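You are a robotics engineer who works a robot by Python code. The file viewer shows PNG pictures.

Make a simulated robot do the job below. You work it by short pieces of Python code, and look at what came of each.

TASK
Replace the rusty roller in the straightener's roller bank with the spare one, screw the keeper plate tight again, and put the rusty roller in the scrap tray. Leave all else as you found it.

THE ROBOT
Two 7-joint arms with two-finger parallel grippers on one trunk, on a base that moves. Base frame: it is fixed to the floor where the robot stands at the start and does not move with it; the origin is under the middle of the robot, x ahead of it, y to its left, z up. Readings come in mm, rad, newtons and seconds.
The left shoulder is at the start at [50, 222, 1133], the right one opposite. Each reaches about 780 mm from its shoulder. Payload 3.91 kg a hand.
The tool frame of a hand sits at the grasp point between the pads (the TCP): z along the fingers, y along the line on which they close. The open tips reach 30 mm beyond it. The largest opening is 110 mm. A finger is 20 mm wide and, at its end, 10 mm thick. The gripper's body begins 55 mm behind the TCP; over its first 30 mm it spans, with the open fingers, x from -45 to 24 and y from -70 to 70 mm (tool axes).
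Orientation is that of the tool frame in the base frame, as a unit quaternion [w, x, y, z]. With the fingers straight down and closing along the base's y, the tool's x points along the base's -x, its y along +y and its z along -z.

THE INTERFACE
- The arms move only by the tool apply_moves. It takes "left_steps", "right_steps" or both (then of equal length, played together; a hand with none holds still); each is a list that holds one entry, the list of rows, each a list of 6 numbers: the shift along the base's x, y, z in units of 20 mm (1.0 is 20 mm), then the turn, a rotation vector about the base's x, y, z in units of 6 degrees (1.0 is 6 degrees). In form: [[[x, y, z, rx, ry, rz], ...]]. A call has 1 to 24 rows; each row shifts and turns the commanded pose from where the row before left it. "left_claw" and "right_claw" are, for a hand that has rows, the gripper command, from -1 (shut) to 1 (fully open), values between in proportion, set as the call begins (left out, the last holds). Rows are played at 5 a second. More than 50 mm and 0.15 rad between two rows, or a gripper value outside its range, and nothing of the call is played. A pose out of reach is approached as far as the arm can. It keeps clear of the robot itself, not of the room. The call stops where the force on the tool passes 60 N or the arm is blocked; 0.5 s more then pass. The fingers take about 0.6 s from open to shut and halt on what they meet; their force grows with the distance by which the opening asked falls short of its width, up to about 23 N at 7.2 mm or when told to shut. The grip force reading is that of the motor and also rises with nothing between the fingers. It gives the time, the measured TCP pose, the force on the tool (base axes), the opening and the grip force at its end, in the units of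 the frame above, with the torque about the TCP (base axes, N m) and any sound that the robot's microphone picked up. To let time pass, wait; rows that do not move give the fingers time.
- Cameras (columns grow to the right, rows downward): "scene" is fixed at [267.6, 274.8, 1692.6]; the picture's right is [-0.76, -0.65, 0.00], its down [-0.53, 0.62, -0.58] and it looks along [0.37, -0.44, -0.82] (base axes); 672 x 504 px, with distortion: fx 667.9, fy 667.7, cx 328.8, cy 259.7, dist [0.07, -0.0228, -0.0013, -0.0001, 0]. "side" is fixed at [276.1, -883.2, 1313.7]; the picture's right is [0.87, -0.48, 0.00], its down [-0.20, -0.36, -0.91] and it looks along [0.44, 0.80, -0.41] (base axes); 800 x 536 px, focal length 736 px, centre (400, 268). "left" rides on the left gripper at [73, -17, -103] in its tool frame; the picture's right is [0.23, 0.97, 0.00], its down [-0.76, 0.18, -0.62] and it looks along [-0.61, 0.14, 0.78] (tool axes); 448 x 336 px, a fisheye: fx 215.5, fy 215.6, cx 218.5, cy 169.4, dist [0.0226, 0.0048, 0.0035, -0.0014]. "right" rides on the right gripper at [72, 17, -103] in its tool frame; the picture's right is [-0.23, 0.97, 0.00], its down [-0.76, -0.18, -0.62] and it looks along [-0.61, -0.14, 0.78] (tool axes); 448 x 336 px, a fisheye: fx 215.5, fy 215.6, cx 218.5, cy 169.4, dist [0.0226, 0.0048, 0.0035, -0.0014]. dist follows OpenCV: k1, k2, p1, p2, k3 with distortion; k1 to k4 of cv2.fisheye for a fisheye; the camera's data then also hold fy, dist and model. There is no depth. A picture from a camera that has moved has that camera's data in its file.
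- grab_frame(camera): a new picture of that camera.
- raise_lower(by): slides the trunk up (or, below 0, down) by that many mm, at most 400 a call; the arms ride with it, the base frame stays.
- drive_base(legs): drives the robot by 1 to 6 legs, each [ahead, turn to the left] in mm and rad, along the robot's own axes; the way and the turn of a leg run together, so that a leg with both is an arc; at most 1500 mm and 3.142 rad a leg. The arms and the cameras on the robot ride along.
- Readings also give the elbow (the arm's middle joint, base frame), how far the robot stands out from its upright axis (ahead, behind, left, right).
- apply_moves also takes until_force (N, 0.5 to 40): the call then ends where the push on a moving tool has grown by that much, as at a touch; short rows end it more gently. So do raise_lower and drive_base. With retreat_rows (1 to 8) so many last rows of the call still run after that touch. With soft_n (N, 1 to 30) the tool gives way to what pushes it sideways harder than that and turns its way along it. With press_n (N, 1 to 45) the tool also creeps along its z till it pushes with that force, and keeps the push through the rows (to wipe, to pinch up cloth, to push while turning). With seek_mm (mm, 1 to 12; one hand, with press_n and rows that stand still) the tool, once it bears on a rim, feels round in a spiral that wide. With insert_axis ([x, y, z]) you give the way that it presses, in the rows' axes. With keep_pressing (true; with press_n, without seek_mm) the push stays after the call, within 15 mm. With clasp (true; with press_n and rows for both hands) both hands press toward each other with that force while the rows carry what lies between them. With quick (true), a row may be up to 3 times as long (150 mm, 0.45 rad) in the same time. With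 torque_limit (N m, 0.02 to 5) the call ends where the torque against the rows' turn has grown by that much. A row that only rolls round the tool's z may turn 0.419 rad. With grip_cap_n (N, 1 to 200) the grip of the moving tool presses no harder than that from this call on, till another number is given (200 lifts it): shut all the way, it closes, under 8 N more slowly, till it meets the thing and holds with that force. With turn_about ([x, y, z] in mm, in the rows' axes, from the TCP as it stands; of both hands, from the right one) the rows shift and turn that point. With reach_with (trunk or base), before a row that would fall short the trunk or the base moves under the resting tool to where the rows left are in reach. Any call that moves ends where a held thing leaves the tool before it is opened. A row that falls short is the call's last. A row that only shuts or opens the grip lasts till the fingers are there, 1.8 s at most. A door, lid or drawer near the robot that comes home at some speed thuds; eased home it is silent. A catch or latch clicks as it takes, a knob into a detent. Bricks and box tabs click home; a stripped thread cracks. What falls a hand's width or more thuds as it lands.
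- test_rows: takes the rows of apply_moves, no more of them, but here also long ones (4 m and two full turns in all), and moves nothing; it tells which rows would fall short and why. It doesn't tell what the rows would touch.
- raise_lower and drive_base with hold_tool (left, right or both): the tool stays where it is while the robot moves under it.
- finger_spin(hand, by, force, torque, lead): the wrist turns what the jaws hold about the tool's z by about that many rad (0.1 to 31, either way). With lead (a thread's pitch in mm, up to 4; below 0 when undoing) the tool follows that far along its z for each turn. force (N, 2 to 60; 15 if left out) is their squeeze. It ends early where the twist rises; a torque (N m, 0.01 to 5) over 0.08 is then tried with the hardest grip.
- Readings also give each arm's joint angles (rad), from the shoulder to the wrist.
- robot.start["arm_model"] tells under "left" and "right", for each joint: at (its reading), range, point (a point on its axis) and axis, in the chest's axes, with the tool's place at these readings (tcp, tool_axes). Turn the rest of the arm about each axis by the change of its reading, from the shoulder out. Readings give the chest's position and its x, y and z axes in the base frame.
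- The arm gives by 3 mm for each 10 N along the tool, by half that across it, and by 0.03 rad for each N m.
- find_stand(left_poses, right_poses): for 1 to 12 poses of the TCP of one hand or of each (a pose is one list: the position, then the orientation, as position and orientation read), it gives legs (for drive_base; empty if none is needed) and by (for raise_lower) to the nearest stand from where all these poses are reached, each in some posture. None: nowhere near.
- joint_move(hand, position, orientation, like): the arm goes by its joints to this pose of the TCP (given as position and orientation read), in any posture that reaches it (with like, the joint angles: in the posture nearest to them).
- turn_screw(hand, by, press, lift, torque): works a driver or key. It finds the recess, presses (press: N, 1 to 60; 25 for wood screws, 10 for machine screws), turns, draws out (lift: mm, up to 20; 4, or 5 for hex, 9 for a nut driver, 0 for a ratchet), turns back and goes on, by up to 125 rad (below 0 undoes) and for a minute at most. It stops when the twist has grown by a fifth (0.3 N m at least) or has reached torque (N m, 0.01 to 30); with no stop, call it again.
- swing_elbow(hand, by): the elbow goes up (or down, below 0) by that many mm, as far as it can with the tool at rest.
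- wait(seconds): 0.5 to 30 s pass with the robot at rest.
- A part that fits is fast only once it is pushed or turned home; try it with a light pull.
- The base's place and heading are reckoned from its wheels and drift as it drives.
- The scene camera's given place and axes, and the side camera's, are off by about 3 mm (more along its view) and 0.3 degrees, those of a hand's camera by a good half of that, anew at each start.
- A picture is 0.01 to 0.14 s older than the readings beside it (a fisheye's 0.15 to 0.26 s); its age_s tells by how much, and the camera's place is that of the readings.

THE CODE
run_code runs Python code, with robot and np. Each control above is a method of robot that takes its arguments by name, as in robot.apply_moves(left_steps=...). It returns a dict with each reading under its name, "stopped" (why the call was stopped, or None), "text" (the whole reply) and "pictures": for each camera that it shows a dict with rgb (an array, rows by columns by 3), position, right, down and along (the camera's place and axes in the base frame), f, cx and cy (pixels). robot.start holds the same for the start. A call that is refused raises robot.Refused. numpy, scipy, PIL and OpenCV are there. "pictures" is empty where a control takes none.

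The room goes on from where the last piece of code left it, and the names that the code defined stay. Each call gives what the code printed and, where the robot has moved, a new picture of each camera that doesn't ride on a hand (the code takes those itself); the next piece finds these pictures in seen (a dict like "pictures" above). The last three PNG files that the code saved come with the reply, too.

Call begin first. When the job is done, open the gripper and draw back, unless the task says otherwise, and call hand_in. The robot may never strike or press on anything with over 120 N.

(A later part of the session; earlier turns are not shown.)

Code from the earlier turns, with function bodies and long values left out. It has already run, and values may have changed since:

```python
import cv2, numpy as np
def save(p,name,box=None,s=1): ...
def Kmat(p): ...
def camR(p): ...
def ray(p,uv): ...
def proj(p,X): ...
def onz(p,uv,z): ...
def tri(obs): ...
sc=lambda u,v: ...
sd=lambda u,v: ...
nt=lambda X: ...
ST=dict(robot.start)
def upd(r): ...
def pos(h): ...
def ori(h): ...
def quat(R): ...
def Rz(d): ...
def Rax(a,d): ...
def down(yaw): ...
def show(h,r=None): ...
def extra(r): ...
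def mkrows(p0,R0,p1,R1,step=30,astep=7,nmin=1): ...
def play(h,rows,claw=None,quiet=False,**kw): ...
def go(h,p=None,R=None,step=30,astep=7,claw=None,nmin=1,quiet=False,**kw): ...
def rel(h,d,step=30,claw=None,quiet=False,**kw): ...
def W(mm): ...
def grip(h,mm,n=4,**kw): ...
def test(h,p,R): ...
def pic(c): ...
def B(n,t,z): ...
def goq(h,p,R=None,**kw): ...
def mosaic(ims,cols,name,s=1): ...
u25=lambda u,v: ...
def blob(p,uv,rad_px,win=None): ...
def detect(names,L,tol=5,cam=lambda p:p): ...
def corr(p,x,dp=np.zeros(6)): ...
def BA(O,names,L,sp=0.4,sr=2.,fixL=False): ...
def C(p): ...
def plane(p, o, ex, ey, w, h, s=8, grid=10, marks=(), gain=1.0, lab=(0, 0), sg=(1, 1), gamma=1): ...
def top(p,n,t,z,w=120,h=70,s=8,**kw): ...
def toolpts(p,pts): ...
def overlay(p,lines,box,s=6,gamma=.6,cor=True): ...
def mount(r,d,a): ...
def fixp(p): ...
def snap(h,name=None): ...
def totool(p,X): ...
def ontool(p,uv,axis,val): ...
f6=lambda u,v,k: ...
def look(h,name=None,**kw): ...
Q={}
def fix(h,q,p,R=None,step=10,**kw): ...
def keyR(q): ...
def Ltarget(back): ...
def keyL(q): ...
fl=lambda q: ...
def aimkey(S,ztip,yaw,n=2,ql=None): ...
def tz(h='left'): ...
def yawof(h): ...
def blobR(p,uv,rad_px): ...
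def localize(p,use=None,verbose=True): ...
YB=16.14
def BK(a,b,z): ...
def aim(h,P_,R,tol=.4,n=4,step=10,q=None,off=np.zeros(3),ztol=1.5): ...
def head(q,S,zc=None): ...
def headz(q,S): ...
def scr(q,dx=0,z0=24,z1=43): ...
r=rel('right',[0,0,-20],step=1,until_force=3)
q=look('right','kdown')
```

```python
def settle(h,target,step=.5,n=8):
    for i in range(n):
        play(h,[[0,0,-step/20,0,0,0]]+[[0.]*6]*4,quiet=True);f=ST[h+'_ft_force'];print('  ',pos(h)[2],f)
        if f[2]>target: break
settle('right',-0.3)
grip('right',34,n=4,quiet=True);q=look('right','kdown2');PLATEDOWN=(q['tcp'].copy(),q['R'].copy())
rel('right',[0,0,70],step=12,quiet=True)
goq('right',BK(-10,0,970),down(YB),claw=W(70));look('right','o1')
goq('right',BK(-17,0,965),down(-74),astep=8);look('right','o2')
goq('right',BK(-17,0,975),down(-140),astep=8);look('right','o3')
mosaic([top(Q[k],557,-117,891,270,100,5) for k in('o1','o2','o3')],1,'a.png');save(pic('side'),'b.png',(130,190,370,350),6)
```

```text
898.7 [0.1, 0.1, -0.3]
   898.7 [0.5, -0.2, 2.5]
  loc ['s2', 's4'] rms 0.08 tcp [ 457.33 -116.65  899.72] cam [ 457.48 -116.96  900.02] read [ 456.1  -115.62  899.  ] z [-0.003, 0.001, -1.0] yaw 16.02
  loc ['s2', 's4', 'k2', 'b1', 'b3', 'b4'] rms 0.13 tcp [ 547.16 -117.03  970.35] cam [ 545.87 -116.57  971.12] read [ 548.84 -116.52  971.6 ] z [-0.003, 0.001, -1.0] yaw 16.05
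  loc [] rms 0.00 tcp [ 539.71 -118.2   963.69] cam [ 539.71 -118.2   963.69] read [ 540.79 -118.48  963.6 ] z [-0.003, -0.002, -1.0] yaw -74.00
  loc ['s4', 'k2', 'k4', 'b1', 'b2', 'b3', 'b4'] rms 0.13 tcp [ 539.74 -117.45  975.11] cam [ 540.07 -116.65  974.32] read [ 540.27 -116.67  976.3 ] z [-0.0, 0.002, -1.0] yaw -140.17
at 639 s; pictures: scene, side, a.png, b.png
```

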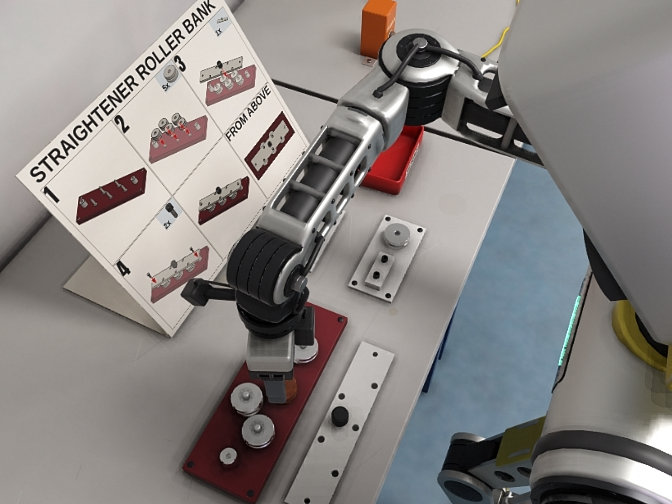

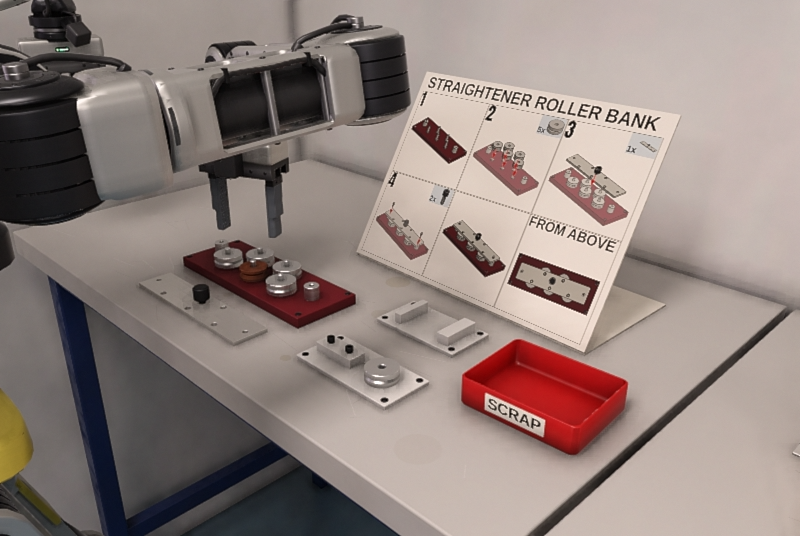

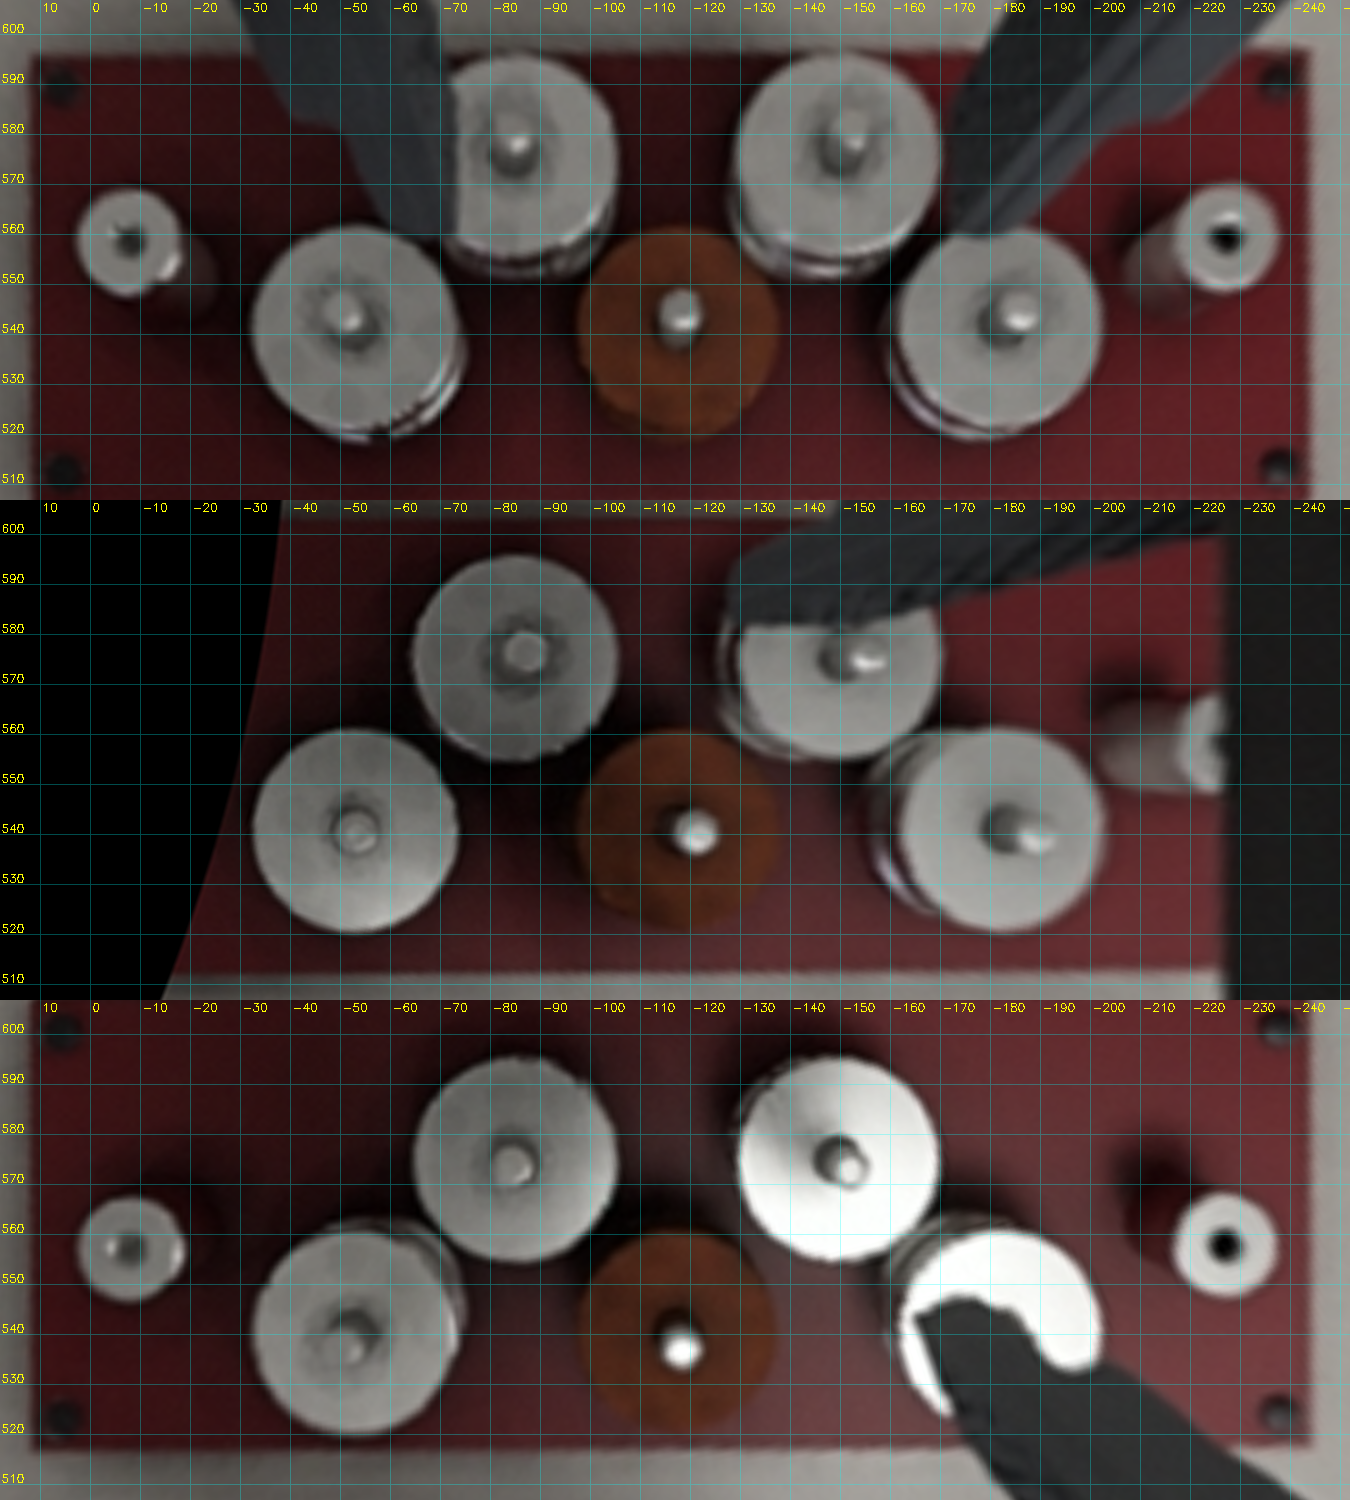

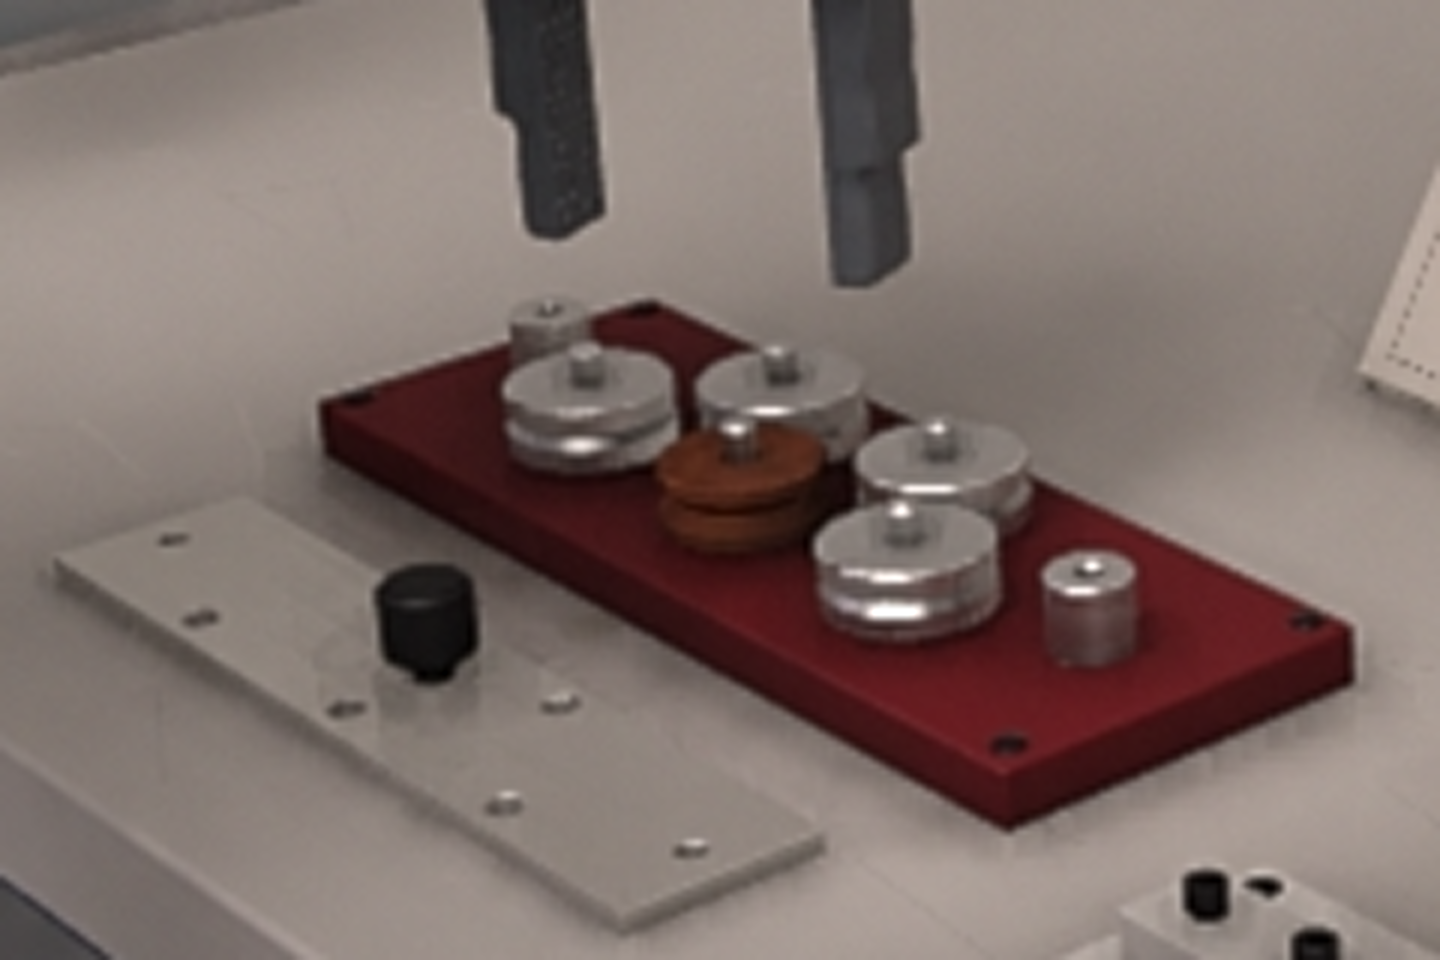

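```python
PIN=BK(-17,0,0)
goq('right',BK(-17,0,965),down(-60),astep=8,claw=W(49));goq('right',BK(-17,0,955),down(YB),astep=8)
q=aim('right',BK(-17.5,0,938),down(YB),tol=.7,n=4)
r=fix('right',q,BK(-17.5,0,908),down(YB),step=2,until_force=4);show('right',r)
q=look('right','rpre')
def circ(c,r,z,n=40): return [np.r_[c[0]+r*np.cos(a),c[1]+r*np.sin(a),z] for a in np.linspace(0,2*np.pi,n)]
save(overlay(q,[circ(PIN,20,891)],(110,50,330,220),5),'a.png')
```

```text
aim err [0.63 0.02 0.48] [-0.22  0.12  0.15]
right: p=[553.5  36.  907.8] z=[0.001, 0.008, -1.0] yaw=16.33 F=[0.5, -0.1, -0.7] T=[-0.02, -0.03, 0.0] w=48.7 g=0.1 q=[1.517, 0.113, -1.768, 1.581, -1.63, 1.36, -1.655]
  loc ['s4', 'k2', 'b3'] rms 0.10 tcp [ 540.32 -117.87  907.28] cam [ 541.05 -117.58  908.22] read [ 541.81 -117.84  907.7 ] z [0.002, 0.009, -1.0] yaw 16.28
at 650 s; pictures: scene, side, a.png
```

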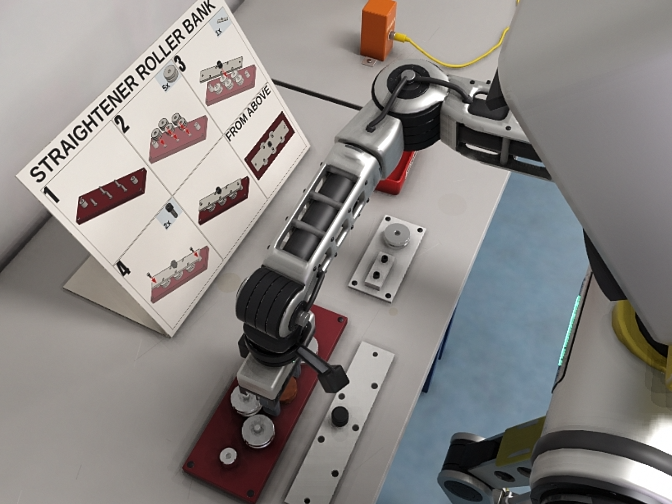

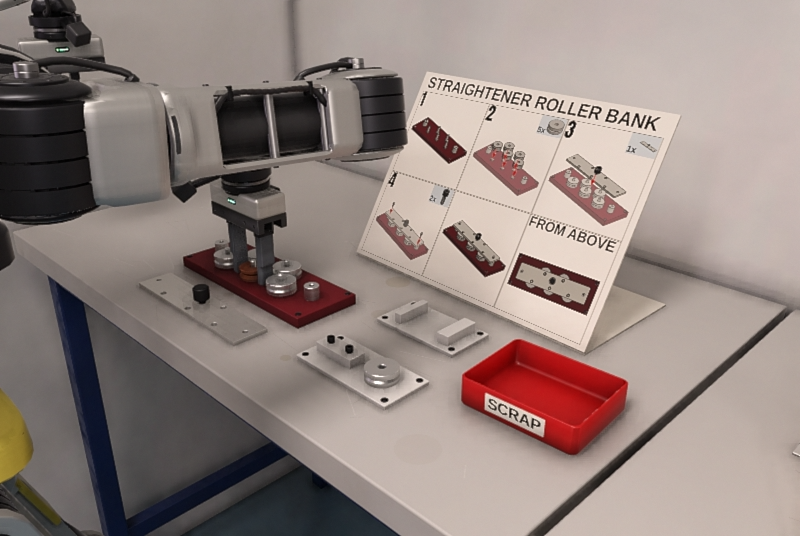

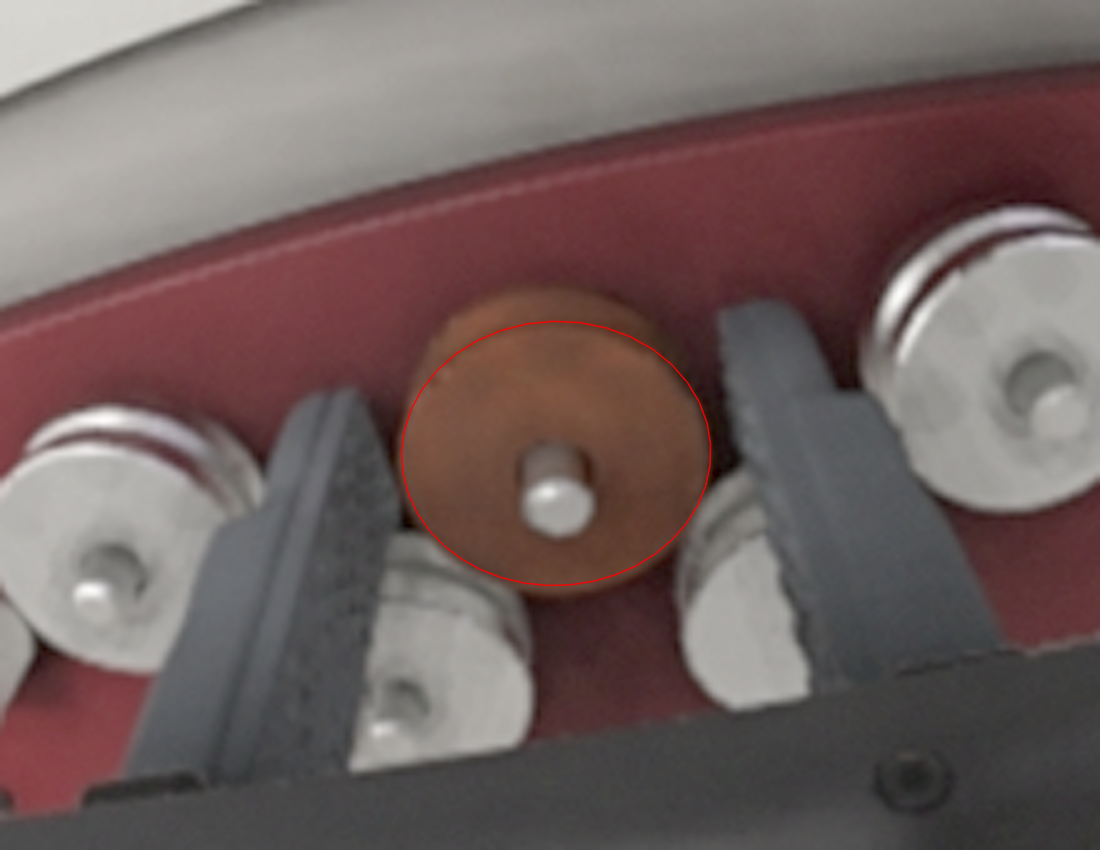

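```python
q=aim('right',BK(-17,0,908.5),down(YB),tol=.6,n=3,q=q,ztol=1)
play('right',[[0.]*6]*6,-1,grip_cap_n=200);q=look('right','rgrip');show('right')
r=rel('right',[0,0,24],step=1,until_force=10);q=look('right','rup1');show('right')
if not r.get('stopped'):
    r=rel('right',[0,0,30],step=4,quiet=True);q=look('right','rup2');show('right')
mosaic([overlay(Q[k],[],(150,50,290,200),4) for k in('rgrip','rup1')]+[overlay(q,[],(150,50,290,200),4)],3,'a.png');save(pic('side'),'b.png',(170,190,370,340),6)
```

```text
aim err [ 0.38  0.28 -0.18] [-0.18  0.12  0.14]
   >> right joints allow a turn about the tool's z of: [4.712, -1.222]
right: p=[552.6  36.7 908.9] z=[-0.001, -0.004, -1.0] yaw=15.74 F=[0.0, -0.7, -1.1] T=[0.0, -0.01, 0.03] w=39.3 g=23.5 q=[1.518, 0.103, -1.768, 1.566, -1.621, 1.372, -1.653]
  loc ['s4', 'k2', 'b3'] rms 0.10 tcp [ 541.31 -117.18  908.35] cam [ 540.83 -117.46  908.64] read [ 541.3  -117.07  908.9 ] z [-0.003, -0.003, -1.0] yaw 15.87
right: p=[552.6  36.7 908.9] z=[-0.001, -0.004, -1.0] yaw=15.74 F=[0.1, 0.4, -0.6] T=[-0.01, 0.01, -0.02] w=39.3 g=22.9 q=[1.518, 0.103, -1.768, 1.566, -1.621, 1.372, -1.653]
   >> right joints allow a turn about the tool's z of: [4.887, -1.222]
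right: p=[553.1  37.8 933.3] z=[-0.004, -0.003, -1.0] yaw=15.87 F=[0.6, -0.3, -1.8] T=[-0.01, -0.01, 0.02] w=39.1 g=22.7 q=[1.559, 0.112, -1.731, 1.587, -1.583, 1.41, -1.651]
  loc ['s2', 's4', 'k2', 'b1', 'b3'] rms 0.11 tcp [ 541.04 -116.66  932.38] cam [ 540.54 -116.36  931.68] read [ 541.65 -117.68  932.8 ] z [-0.004, -0.004, -1.0] yaw 15.84
right: p=[553.1  36.2 932.8] z=[-0.002, -0.002, -1.0] yaw=15.74 F=[-0.2, -0.1, -0.8] T=[-0.01, 0.04, 0.01] w=39.1 g=23.1 q=[1.559, 0.112, -1.733, 1.587, -1.583, 1.41, -1.651]
  loc ['s2', 's4', 'k2', 'b1', 'b2', 'b3', 'b4'] rms 0.11 tcp [ 542.03 -117.65  962.89] cam [ 541.34 -118.3   962.69] read [ 542.09 -117.6   962.9 ] z [-0.003, -0.003, -1.0] yaw 15.83
right: p=[553.5  36.4 962.9] z=[-0.001, -0.004, -1.0] yaw=15.74 F=[0.2, 0.1, -1.6] T=[-0.01, 0.02, 0.01] w=39.1 g=23.2 q=[1.607, 0.12, -1.689, 1.599, -1.536, 1.459, -1.653]
at 661 s; pictures: scene, side, a.png, b.png
```

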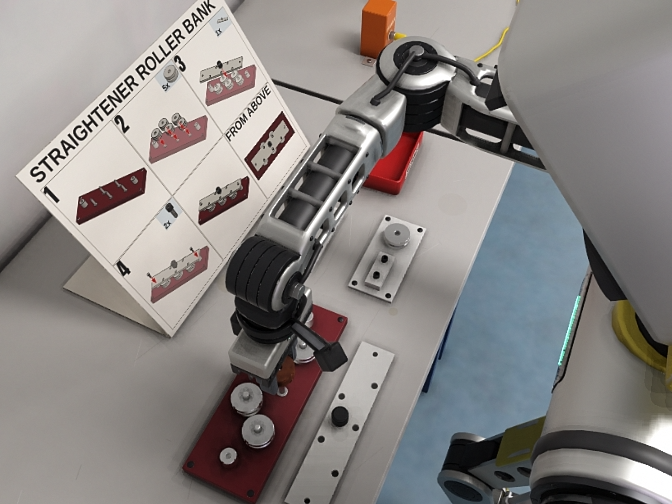

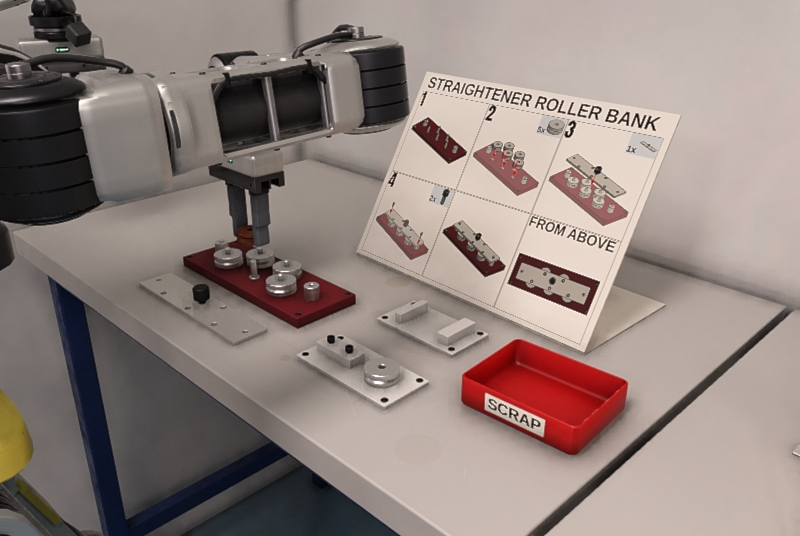

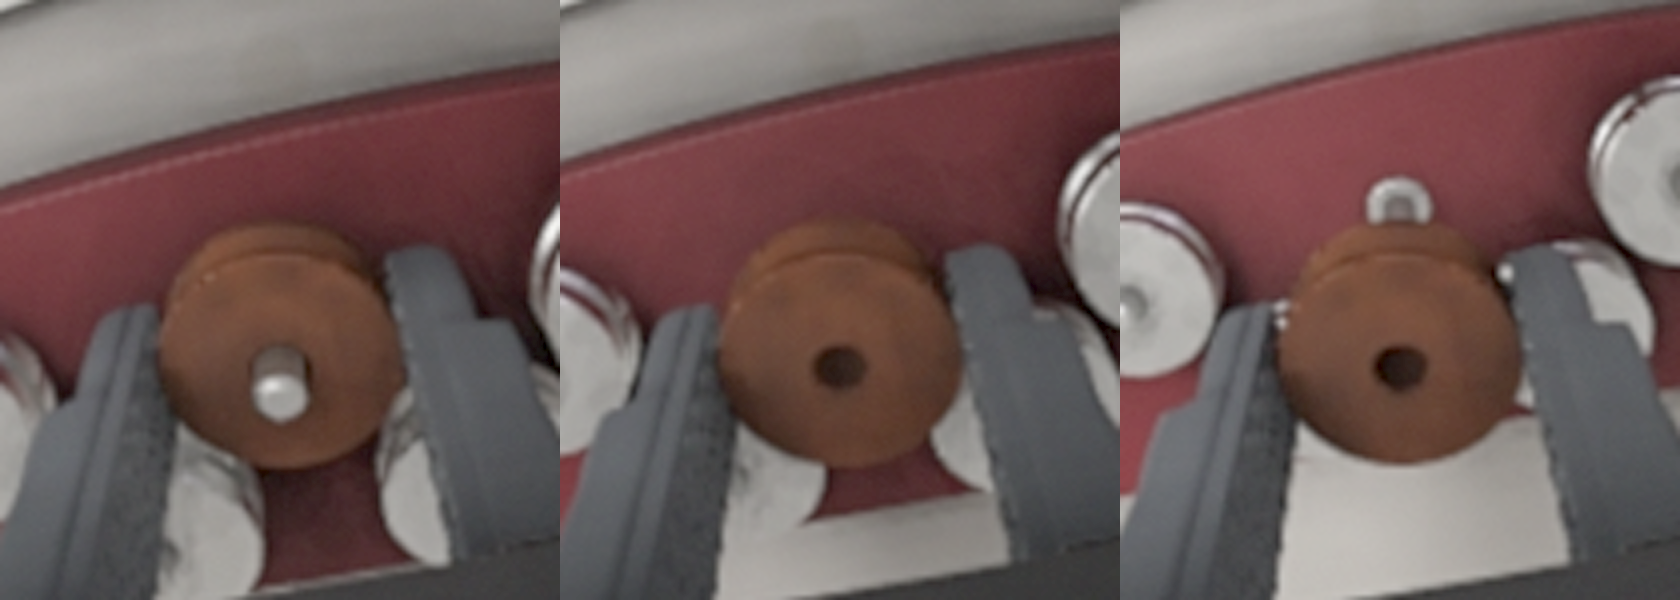

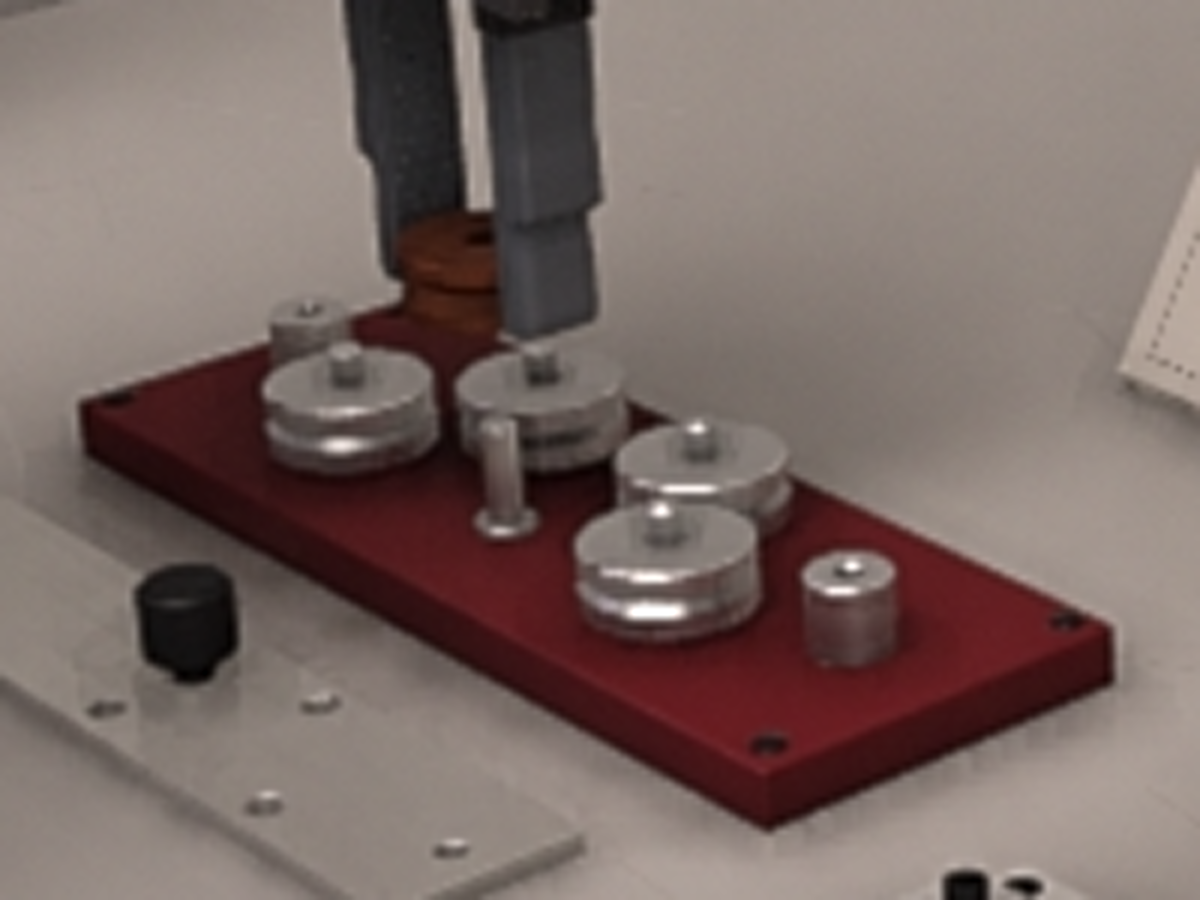

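```python
goq('right',B(560,-200,985),down(16));goq('right',B(585,-572,975),down(16));show('right')
q=look('right');save(top(q,585,-572,895,200,170,5,marks=[(q['tcp'],20)]),'a.png');save(q,'b.png',None,2.5)
```

```text
right: p=[ 719.8 -388.3  973.9] z=[0.005, -0.003, -1.0] yaw=15.87 F=[0.4, -0.4, -0.2] T=[0.0, 0.03, 0.0] w=39.1 g=22.9 q=[1.616, 1.269, -1.679, 1.66, -1.567, 1.503, -2.737]
  loc ['s3', 'k2'] rms 0.09 tcp [ 584.34 -571.2   974.87] cam [ 583.1  -570.32  974.86] read [ 584.97 -571.31  974.1 ] z [0.003, -0.005, -1.0] yaw 15.83
at 665 s; pictures: scene, side, a.png, b.png
```

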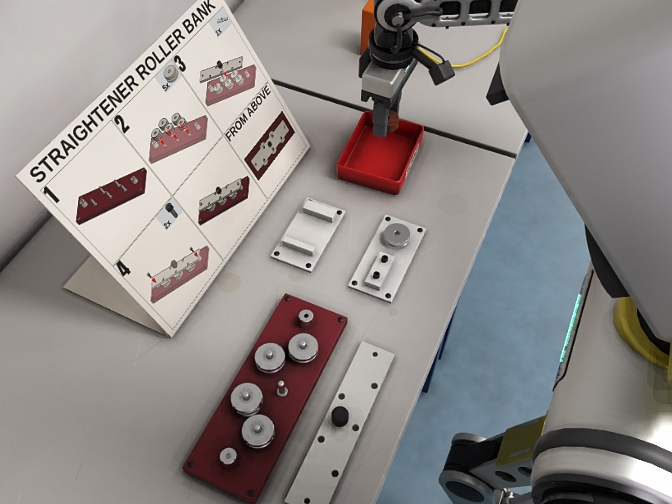

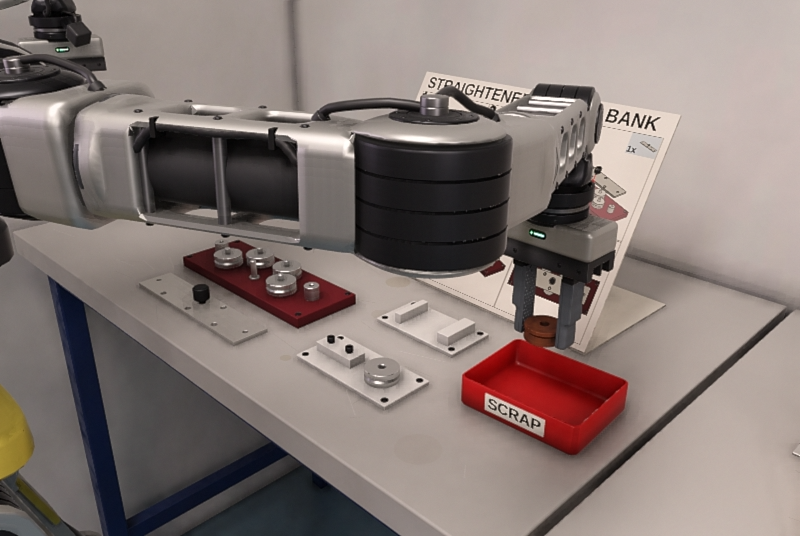

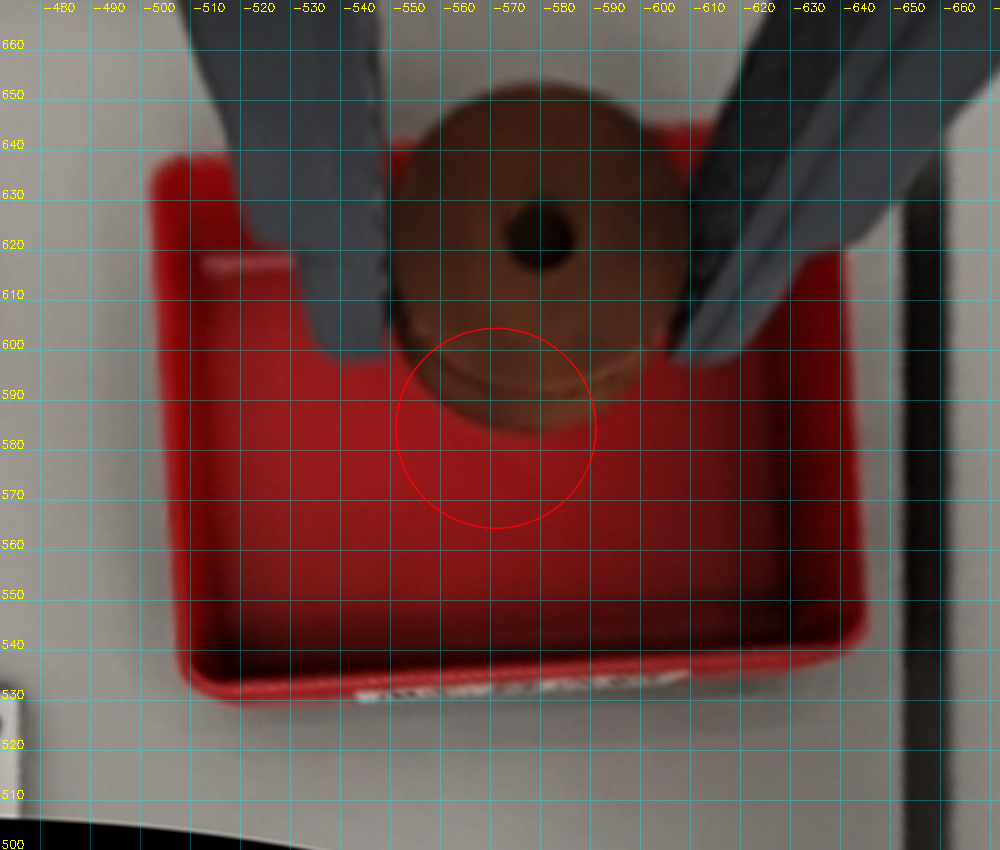

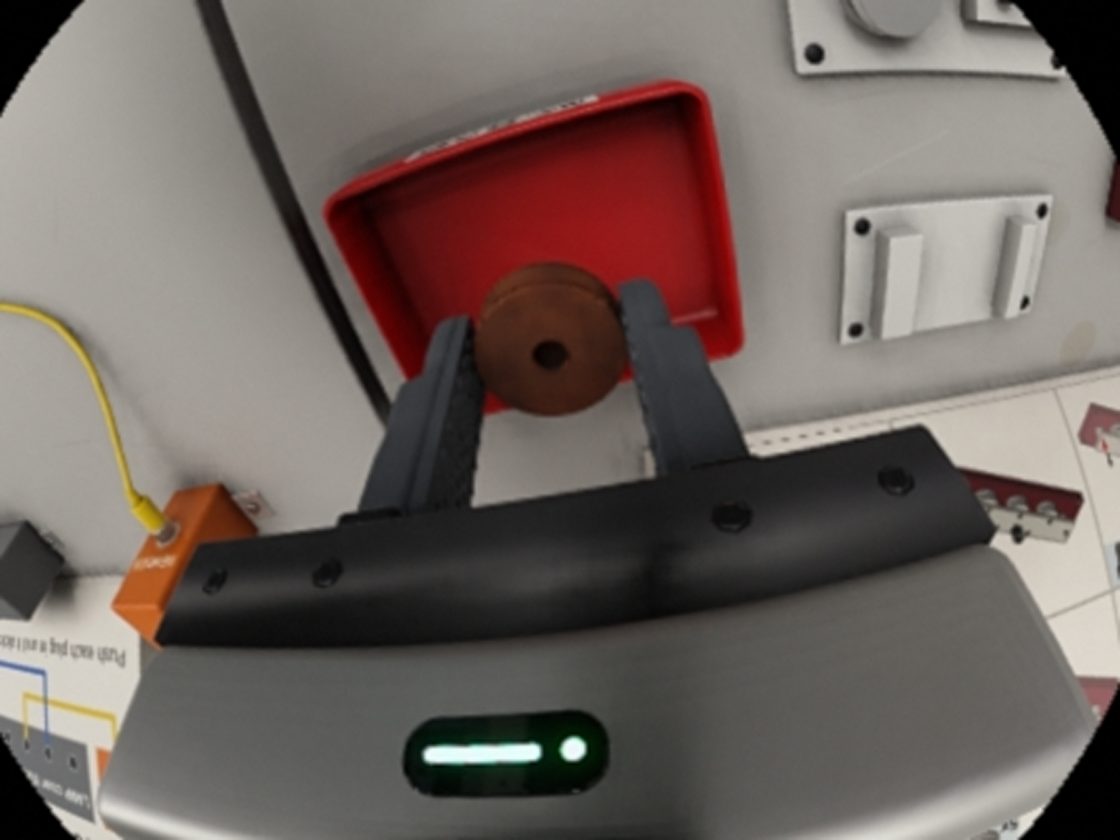

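```python
goq('right',B(586,-572,908),down(16),step=10)
r=rel('right',[0,0,-20],step=1,until_force=3)
settle('right',-0.3,n=3)
grip('right',54,n=4);rel('right',[0,0,70],step=12,quiet=True);save(snap('right'),'b.png',None,2)
SP=B(499.5,-422,0)
goq('right',np.r_[SP[:2],965],down(16));look('right','sp0')
goq('right',np.r_[SP[:2],945],down(-74),astep=8);look('right','sp1')
goq('right',np.r_[SP[:2],945],down(16),astep=8);look('right','sp2')
mosaic([top(Q[k],499.5,-422,881.5,60,60,10,marks=[(SP,20),(SP,4.3)]) for k in('sp0','sp1','sp2')],3,'a.png')
```

```text
>> right joints allow a turn about the tool's z of: [5.76, -0.175] | stopped in row 17 (right hand): the force on the tool changed by as much as was asked; the commanded pose now lies on the row's line, as far along as the tool got
right: p=[ 721.6 -388.7  895.5] z=[-0.002, -0.002, -1.0] yaw=16.33 F=[-0.3, -1.1, 0.1] T=[-0.02, 0.03, 0.03] w=39.1 g=23.0 q=[1.459, 1.229, -1.717, 1.599, -1.616, 1.319, -2.752] STOPPED: stopped in row 17 (right hand): the force on the tool changed by as much as was asked; the commanded pose now lies on the row's line, as far along as the tool got
   895.5 [0.2, 0.4, -0.4]
   895.5 [-0.3, -0.4, 0.7]
   >> right joints allow a turn about the tool's z of: [5.76, -0.175]
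right: p=[ 723.  -388.7  893.5] z=[-0.002, -0.002, -1.0] yaw=16.33 F=[-0.4, 0.5, 0.6] T=[0.01, -0.01, -0.01] w=54.3 g=0.0 q=[1.457, 1.229, -1.717, 1.599, -1.618, 1.318, -2.754]
  loc ['s1', 's2', 's3', 's4', 'k2', 'b1'] rms 0.11 tcp [ 500.53 -421.37  965.19] cam [ 499.56 -422.2   964.39] read [ 501.05 -422.09  965.8 ] z [0.002, -0.0, -1.0] yaw 15.68
  loc ['s1'] rms 0.05 tcp [ 498.01 -419.68  945.6 ] cam [ 498.96 -419.52  945.31] read [ 499.13 -418.63  943.4 ] z [0.004, -0.001, -1.0] yaw -73.59
  loc ['s1', 's2', 's3', 's4', 'k2', 'b1'] rms 0.11 tcp [ 497.73 -424.07  945.91] cam [ 497.96 -423.11  946.48] read [ 497.73 -423.53  946.5 ] z [-0.001, -0.001, -1.0] yaw 15.64
at 687 s; pictures: scene, side, b.png, a.png
```

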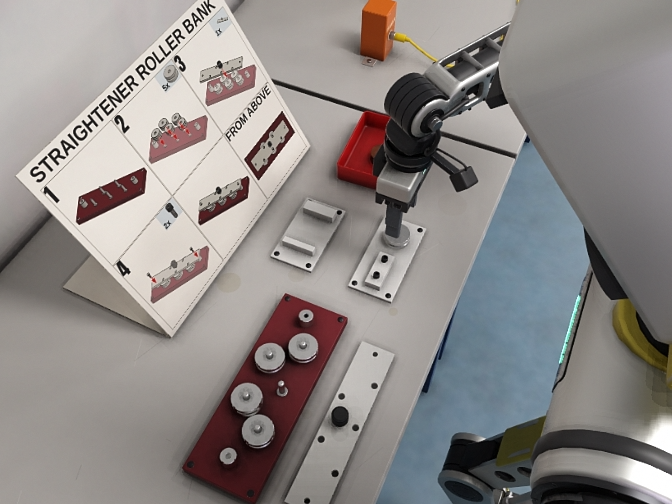

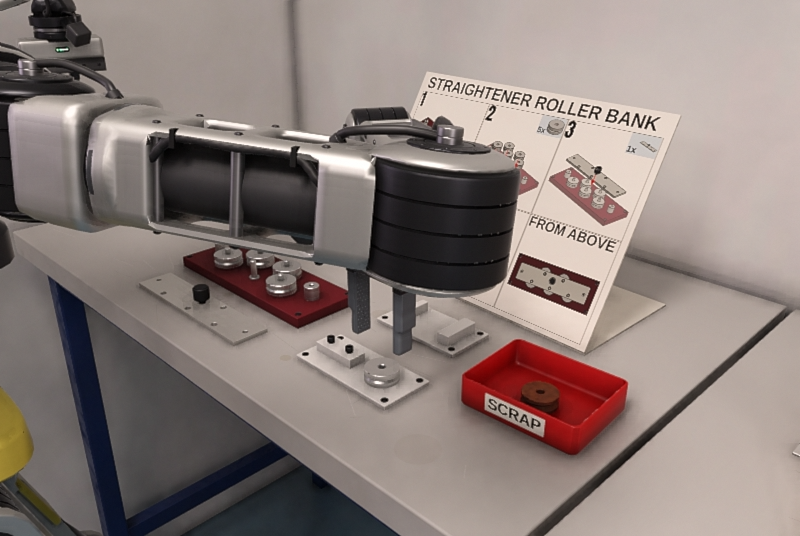

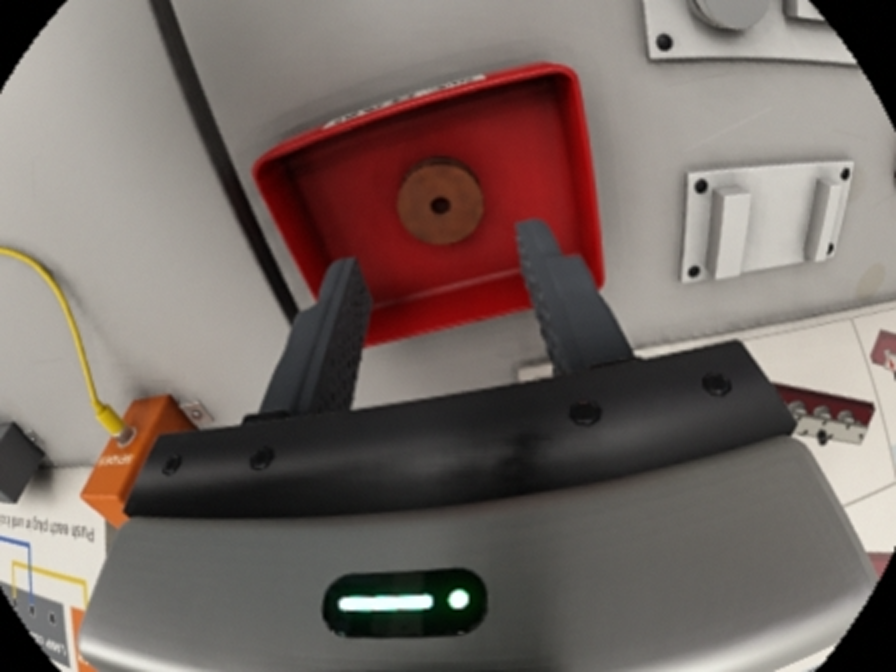

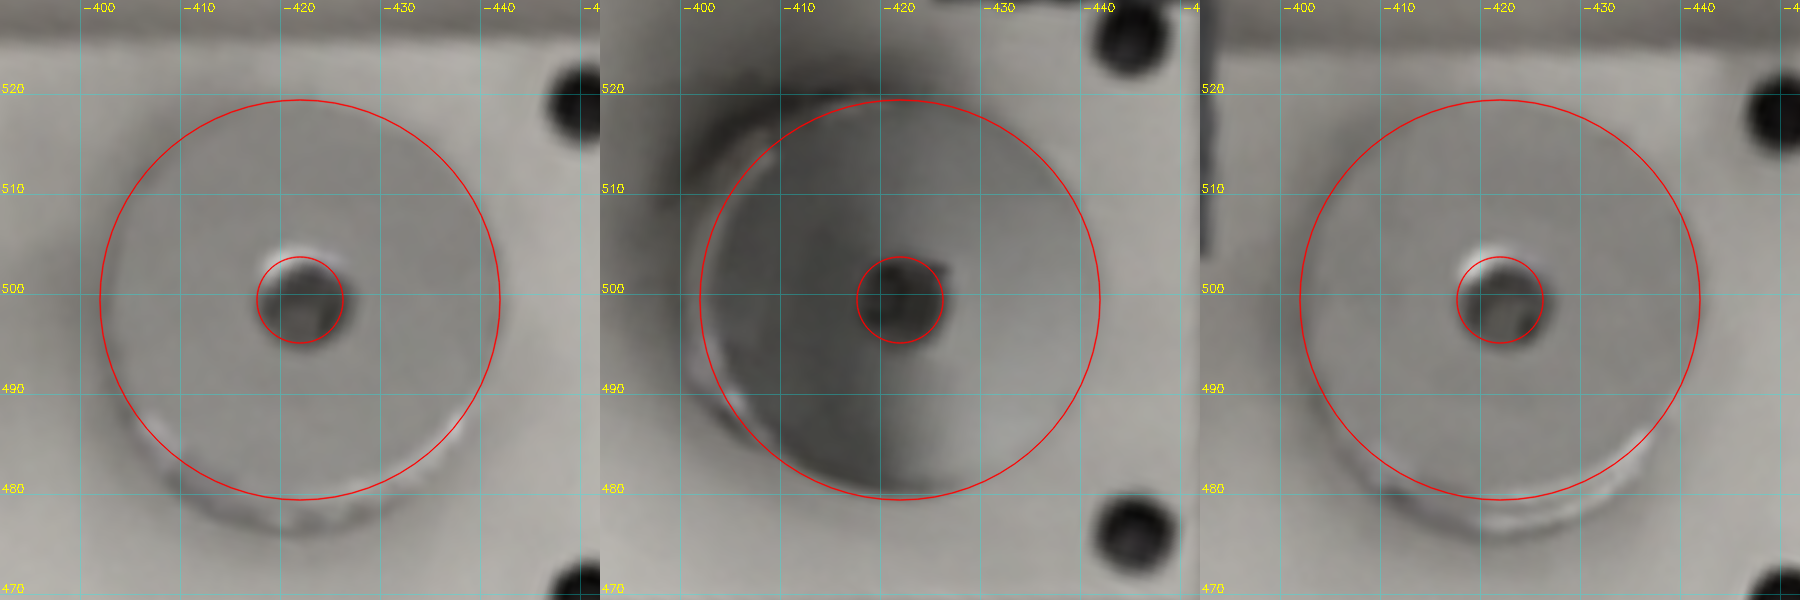

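```python
SP=B(499.3,-422.4,0)
grip('right',48,n=3,quiet=True)
q=aim('right',np.r_[SP[:2],920],down(YB),tol=.8,n=3)
r=fix('right',q,np.r_[SP[:2],898.5],down(YB),step=2,until_force=4);show('right',r)
q=look('right')
if np.linalg.norm((q['tcp']-SP)[:2])>.5 or np.linalg.norm(q['R'][:2,2])>.006: q=aim('right',np.r_[SP[:2],898.5],down(YB),tol=.5,n=4,q=q,ztol=1.2)
play('right',[[0.]*6]*6,-1,grip_cap_n=200);q=look('right','sgrip');show('right');print(totool(q,np.r_[SP[:2],881.5]))
r=rel('right',[0,0,20],step=1,until_force=10);q=look('right','sup1');show('right')
mosaic([overlay(Q[k],[],(150,50,290,200),4) for k in('rgrip','sgrip','sup1')],3,'a.png');save(pic('side'),'b.png',(290,290,450,420),6)
```

```text
aim err [-0.1  -0.1  -0.51] [-0.07  0.02 -0.01]
right: p=[ 597.3 -268.1  898.4] z=[0.002, 0.0, -1.0] yaw=16.10 F=[0.0, -0.6, 0.5] T=[0.01, -0.01, 0.0] w=48.4 g=0.1 q=[1.347, 1.168, -1.648, 2.149, -1.801, 1.384, -2.126]
  loc ['s1', 's2', 's4', 'b1'] rms 0.20 tcp [ 499.32 -422.59  898.53] cam [ 498.53 -423.15  897.95] read [ 500.27 -422.28  898.6 ] z [-0.001, -0.0, -1.0] yaw 16.12
   >> right joints allow a turn about the tool's z of: [5.061, -0.873]
right: p=[ 597.4 -268.   898.7] z=[0.002, 0.0, -1.0] yaw=16.10 F=[0.5, 0.3, 0.2] T=[-0.01, 0.04, 0.03] w=39.2 g=22.5 q=[1.347, 1.168, -1.648, 2.149, -1.801, 1.384, -2.126]
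  loc ['s1', 's2', 's4', 'b1'] rms 0.17 tcp [ 499.39 -422.54  898.71] cam [ 498.55 -423.15  898.06] read [ 500.37 -422.31  898.7 ] z [-0.0, -0.0, -1.0] yaw 16.12
right: p=[ 597.4 -268.   898.7] z=[0.002, 0.0, -1.0] yaw=16.10 F=[0.5, 0.4, 0.0] T=[0.02, -0.01, -0.01] w=39.2 g=23.7 q=[1.347, 1.168, -1.648, 2.149, -1.801, 1.384, -2.126]
[ 0.08  0.15 17.21]
   >> right joints allow a turn about the tool's z of: [5.061, -0.873]
right: p=[ 598.2 -268.1  919.8] z=[0.002, 0.0, -1.0] yaw=16.10 F=[-0.2, 0.1, -2.9] T=[0.0, 0.03, -0.02] w=39.2 g=23.4 q=[1.454, 1.178, -1.681, 2.171, -1.733, 1.417, -2.122]
  loc ['s1', 's2', 's4', 'b1'] rms 0.16 tcp [ 499.96 -421.56  918.64] cam [ 498.38 -421.86  918.55] read [ 501.16 -422.43  919.7 ] z [-0.001, -0.002, -1.0] yaw 16.12
right: p=[ 598.2 -267.9  919.7] z=[0.002, 0.0, -1.0] yaw=16.10 F=[-0.1, -0.4, -1.8] T=[0.03, 0.01, 0.0] w=39.2 g=23.3 q=[1.454, 1.178, -1.681, 2.171, -1.731, 1.417, -2.122]
at 700 s; pictures: scene, side, a.png, b.png
```

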